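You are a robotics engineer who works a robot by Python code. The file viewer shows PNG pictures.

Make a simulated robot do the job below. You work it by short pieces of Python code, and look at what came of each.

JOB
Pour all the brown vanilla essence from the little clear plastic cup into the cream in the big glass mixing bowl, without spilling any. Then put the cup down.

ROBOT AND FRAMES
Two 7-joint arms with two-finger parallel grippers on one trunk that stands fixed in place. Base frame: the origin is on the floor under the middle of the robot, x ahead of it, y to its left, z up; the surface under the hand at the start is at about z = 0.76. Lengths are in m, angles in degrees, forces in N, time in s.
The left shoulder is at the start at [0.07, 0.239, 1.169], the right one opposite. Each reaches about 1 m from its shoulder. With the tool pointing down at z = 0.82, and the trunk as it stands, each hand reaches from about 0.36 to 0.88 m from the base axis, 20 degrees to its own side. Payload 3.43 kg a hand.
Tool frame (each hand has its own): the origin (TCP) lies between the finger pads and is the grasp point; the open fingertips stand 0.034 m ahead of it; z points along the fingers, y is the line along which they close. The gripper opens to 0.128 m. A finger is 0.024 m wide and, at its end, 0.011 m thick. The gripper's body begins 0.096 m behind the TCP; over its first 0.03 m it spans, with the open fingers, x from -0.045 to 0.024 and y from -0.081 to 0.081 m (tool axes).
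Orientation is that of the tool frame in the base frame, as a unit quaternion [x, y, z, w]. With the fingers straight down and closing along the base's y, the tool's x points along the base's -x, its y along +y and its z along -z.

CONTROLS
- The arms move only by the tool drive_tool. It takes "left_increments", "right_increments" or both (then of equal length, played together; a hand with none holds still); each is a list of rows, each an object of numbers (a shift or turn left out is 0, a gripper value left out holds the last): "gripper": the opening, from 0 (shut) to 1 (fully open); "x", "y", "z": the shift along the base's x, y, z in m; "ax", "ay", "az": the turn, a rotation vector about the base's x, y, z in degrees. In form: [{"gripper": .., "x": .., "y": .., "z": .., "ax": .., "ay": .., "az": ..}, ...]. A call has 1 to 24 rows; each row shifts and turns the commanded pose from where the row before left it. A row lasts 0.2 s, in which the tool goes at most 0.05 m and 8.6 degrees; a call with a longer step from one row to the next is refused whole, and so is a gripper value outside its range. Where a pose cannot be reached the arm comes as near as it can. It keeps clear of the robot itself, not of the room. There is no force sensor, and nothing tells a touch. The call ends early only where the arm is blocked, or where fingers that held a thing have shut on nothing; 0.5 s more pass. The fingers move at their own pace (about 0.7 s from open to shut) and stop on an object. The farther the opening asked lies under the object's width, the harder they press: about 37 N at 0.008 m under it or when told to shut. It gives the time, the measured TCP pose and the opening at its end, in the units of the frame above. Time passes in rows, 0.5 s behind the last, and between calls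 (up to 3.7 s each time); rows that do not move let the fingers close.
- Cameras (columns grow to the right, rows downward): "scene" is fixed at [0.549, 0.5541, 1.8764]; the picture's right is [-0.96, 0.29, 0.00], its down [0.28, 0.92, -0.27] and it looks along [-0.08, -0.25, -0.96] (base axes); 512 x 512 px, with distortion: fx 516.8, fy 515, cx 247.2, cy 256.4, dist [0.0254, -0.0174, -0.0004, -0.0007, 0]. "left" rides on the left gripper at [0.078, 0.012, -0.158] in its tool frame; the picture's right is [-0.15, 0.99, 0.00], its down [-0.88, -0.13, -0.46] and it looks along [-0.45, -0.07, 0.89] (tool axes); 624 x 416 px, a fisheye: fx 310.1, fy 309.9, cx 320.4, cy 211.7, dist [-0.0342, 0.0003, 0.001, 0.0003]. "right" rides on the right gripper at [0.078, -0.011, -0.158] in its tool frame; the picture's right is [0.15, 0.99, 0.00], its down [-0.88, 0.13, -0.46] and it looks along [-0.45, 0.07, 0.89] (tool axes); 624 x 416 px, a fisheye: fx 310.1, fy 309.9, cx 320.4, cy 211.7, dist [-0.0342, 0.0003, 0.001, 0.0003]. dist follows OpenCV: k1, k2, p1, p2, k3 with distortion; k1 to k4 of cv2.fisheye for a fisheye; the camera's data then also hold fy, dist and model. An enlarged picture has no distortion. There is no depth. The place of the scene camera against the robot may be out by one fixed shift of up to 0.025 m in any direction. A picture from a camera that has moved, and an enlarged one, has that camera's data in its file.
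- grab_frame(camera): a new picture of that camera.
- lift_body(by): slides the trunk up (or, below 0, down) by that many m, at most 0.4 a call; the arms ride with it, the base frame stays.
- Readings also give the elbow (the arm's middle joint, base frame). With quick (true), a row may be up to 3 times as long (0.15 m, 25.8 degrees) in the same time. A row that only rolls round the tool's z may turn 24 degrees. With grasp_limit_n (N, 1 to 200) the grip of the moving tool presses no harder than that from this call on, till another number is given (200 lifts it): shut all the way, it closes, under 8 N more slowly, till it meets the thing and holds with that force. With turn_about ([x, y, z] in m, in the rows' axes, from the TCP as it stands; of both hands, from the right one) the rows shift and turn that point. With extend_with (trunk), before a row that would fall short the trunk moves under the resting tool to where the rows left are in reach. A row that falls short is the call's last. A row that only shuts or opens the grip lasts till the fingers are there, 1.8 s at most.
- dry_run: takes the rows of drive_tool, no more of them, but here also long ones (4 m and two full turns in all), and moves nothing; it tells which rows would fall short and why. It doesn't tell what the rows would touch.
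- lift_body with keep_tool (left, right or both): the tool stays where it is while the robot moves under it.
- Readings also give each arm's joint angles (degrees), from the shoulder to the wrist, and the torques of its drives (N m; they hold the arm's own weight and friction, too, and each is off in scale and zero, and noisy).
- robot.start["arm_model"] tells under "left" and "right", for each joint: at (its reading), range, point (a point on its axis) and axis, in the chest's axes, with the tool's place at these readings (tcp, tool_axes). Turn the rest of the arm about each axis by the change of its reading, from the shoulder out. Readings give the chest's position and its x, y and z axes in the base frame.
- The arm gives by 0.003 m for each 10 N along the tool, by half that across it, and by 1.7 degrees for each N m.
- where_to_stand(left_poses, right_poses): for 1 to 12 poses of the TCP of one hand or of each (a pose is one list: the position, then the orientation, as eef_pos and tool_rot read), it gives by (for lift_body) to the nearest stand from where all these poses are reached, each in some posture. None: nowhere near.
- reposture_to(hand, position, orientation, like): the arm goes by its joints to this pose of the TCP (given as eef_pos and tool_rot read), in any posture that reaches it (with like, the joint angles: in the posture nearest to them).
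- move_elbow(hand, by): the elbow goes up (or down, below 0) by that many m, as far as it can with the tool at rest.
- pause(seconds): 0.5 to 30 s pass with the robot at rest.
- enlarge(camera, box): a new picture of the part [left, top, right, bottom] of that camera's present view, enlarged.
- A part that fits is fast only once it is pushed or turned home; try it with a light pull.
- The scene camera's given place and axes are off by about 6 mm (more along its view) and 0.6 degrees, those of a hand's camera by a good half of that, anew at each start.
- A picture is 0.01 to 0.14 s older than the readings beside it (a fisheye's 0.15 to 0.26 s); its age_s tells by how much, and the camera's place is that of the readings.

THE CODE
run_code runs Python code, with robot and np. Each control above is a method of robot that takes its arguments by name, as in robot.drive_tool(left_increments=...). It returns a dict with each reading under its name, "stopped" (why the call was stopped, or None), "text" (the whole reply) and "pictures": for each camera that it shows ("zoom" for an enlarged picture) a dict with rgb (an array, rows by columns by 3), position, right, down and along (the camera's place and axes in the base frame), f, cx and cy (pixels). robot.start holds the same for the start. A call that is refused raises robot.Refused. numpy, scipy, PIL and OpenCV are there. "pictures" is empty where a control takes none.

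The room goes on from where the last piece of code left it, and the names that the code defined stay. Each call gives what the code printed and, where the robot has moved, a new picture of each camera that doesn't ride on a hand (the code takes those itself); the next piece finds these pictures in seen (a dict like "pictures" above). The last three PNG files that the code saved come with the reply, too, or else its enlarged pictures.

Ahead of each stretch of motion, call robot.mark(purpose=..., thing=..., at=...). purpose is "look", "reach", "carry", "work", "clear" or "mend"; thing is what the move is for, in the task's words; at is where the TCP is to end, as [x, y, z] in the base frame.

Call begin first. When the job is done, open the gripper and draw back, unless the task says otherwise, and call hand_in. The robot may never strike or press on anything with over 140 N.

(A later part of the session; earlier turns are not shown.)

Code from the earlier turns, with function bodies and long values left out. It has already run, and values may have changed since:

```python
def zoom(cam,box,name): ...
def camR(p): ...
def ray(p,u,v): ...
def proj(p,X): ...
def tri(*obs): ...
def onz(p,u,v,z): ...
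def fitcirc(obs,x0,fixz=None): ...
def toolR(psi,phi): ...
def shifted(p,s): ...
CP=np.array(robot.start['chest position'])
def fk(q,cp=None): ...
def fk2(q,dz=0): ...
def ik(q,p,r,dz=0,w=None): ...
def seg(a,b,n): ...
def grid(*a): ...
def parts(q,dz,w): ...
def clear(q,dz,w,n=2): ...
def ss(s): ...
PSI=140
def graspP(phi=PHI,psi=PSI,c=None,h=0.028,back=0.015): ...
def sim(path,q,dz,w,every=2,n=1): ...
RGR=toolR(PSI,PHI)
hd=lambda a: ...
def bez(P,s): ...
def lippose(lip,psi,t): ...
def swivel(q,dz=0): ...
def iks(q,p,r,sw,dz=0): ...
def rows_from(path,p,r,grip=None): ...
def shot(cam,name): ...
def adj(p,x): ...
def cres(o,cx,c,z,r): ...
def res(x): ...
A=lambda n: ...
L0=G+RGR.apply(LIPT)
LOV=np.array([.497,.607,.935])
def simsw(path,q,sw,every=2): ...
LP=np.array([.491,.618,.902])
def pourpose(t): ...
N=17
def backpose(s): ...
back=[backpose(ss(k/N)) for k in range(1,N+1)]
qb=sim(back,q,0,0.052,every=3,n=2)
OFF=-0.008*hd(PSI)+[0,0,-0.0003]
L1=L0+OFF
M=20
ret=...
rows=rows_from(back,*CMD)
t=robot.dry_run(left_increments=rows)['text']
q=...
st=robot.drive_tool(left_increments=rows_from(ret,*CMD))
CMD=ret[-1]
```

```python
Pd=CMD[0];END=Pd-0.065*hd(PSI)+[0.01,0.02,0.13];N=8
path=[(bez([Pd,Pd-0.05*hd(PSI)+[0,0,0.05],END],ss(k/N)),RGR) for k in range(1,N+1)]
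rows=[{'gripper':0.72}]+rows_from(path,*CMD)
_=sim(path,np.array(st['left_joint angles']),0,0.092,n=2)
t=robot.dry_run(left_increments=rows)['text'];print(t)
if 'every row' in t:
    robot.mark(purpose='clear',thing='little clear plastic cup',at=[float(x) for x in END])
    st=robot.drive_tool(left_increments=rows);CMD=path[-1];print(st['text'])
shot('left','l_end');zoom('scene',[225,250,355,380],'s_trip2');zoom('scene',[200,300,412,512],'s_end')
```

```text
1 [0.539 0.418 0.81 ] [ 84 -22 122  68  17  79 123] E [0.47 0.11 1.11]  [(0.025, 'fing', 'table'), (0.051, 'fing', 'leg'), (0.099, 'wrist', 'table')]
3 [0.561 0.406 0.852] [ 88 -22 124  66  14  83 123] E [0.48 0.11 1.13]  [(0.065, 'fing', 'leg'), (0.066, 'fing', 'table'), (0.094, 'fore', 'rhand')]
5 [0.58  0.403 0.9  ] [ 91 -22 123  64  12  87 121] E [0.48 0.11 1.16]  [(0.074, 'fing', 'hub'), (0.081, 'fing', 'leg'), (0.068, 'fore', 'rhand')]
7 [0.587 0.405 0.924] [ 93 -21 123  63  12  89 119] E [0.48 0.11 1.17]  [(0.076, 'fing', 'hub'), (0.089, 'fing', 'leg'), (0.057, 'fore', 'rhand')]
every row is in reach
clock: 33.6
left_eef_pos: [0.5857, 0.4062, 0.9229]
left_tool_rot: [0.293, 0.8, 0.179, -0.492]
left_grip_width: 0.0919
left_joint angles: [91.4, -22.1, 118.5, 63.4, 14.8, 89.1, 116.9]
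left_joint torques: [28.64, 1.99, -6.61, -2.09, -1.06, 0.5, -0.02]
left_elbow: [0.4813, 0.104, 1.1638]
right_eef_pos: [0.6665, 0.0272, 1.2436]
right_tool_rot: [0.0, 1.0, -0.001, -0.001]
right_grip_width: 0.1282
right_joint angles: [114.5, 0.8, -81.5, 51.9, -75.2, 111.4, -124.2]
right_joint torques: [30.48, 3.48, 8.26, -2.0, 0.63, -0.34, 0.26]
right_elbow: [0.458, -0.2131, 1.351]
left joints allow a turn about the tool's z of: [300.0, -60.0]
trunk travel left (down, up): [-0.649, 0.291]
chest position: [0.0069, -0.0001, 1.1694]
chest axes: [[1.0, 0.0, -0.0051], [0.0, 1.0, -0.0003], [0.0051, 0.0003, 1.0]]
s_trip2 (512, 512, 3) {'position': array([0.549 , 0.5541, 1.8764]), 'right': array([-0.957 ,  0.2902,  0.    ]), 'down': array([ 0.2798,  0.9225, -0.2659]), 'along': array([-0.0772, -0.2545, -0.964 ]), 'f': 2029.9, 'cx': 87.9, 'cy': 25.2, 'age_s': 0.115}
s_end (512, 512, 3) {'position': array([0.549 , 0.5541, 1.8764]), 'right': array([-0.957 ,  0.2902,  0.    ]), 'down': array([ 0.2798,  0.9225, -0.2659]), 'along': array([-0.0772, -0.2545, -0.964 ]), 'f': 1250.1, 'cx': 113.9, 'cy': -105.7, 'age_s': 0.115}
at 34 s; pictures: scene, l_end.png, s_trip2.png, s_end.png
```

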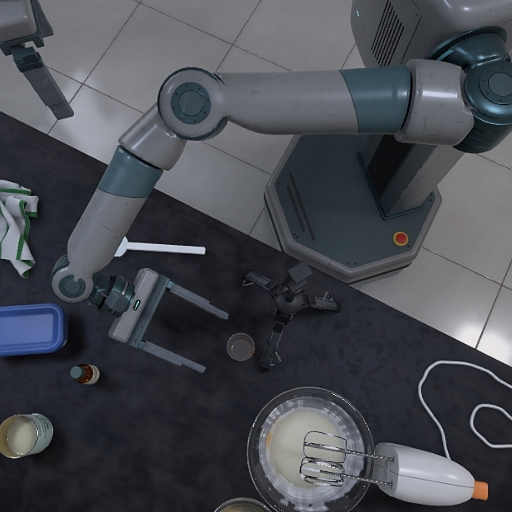

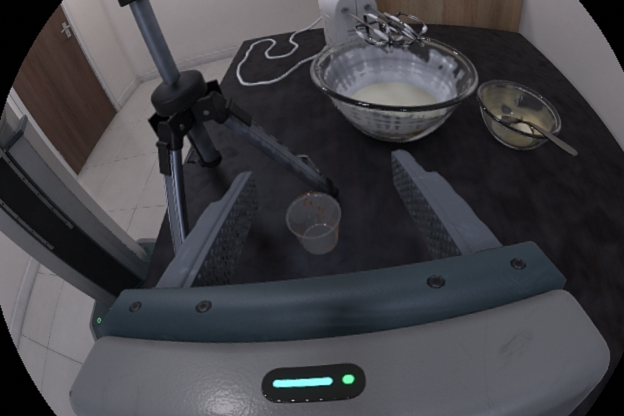

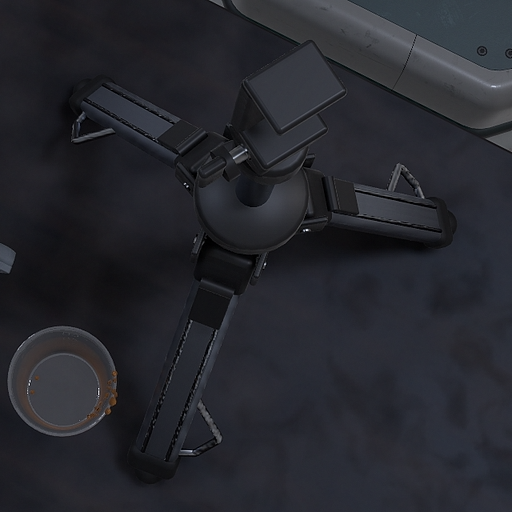

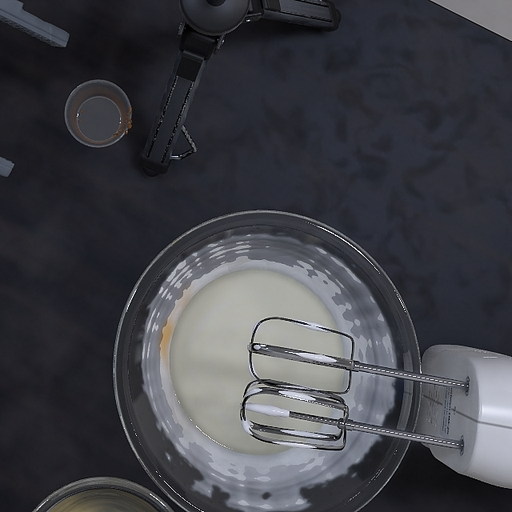

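Request:
hand_in()

```text
Handed in.
```

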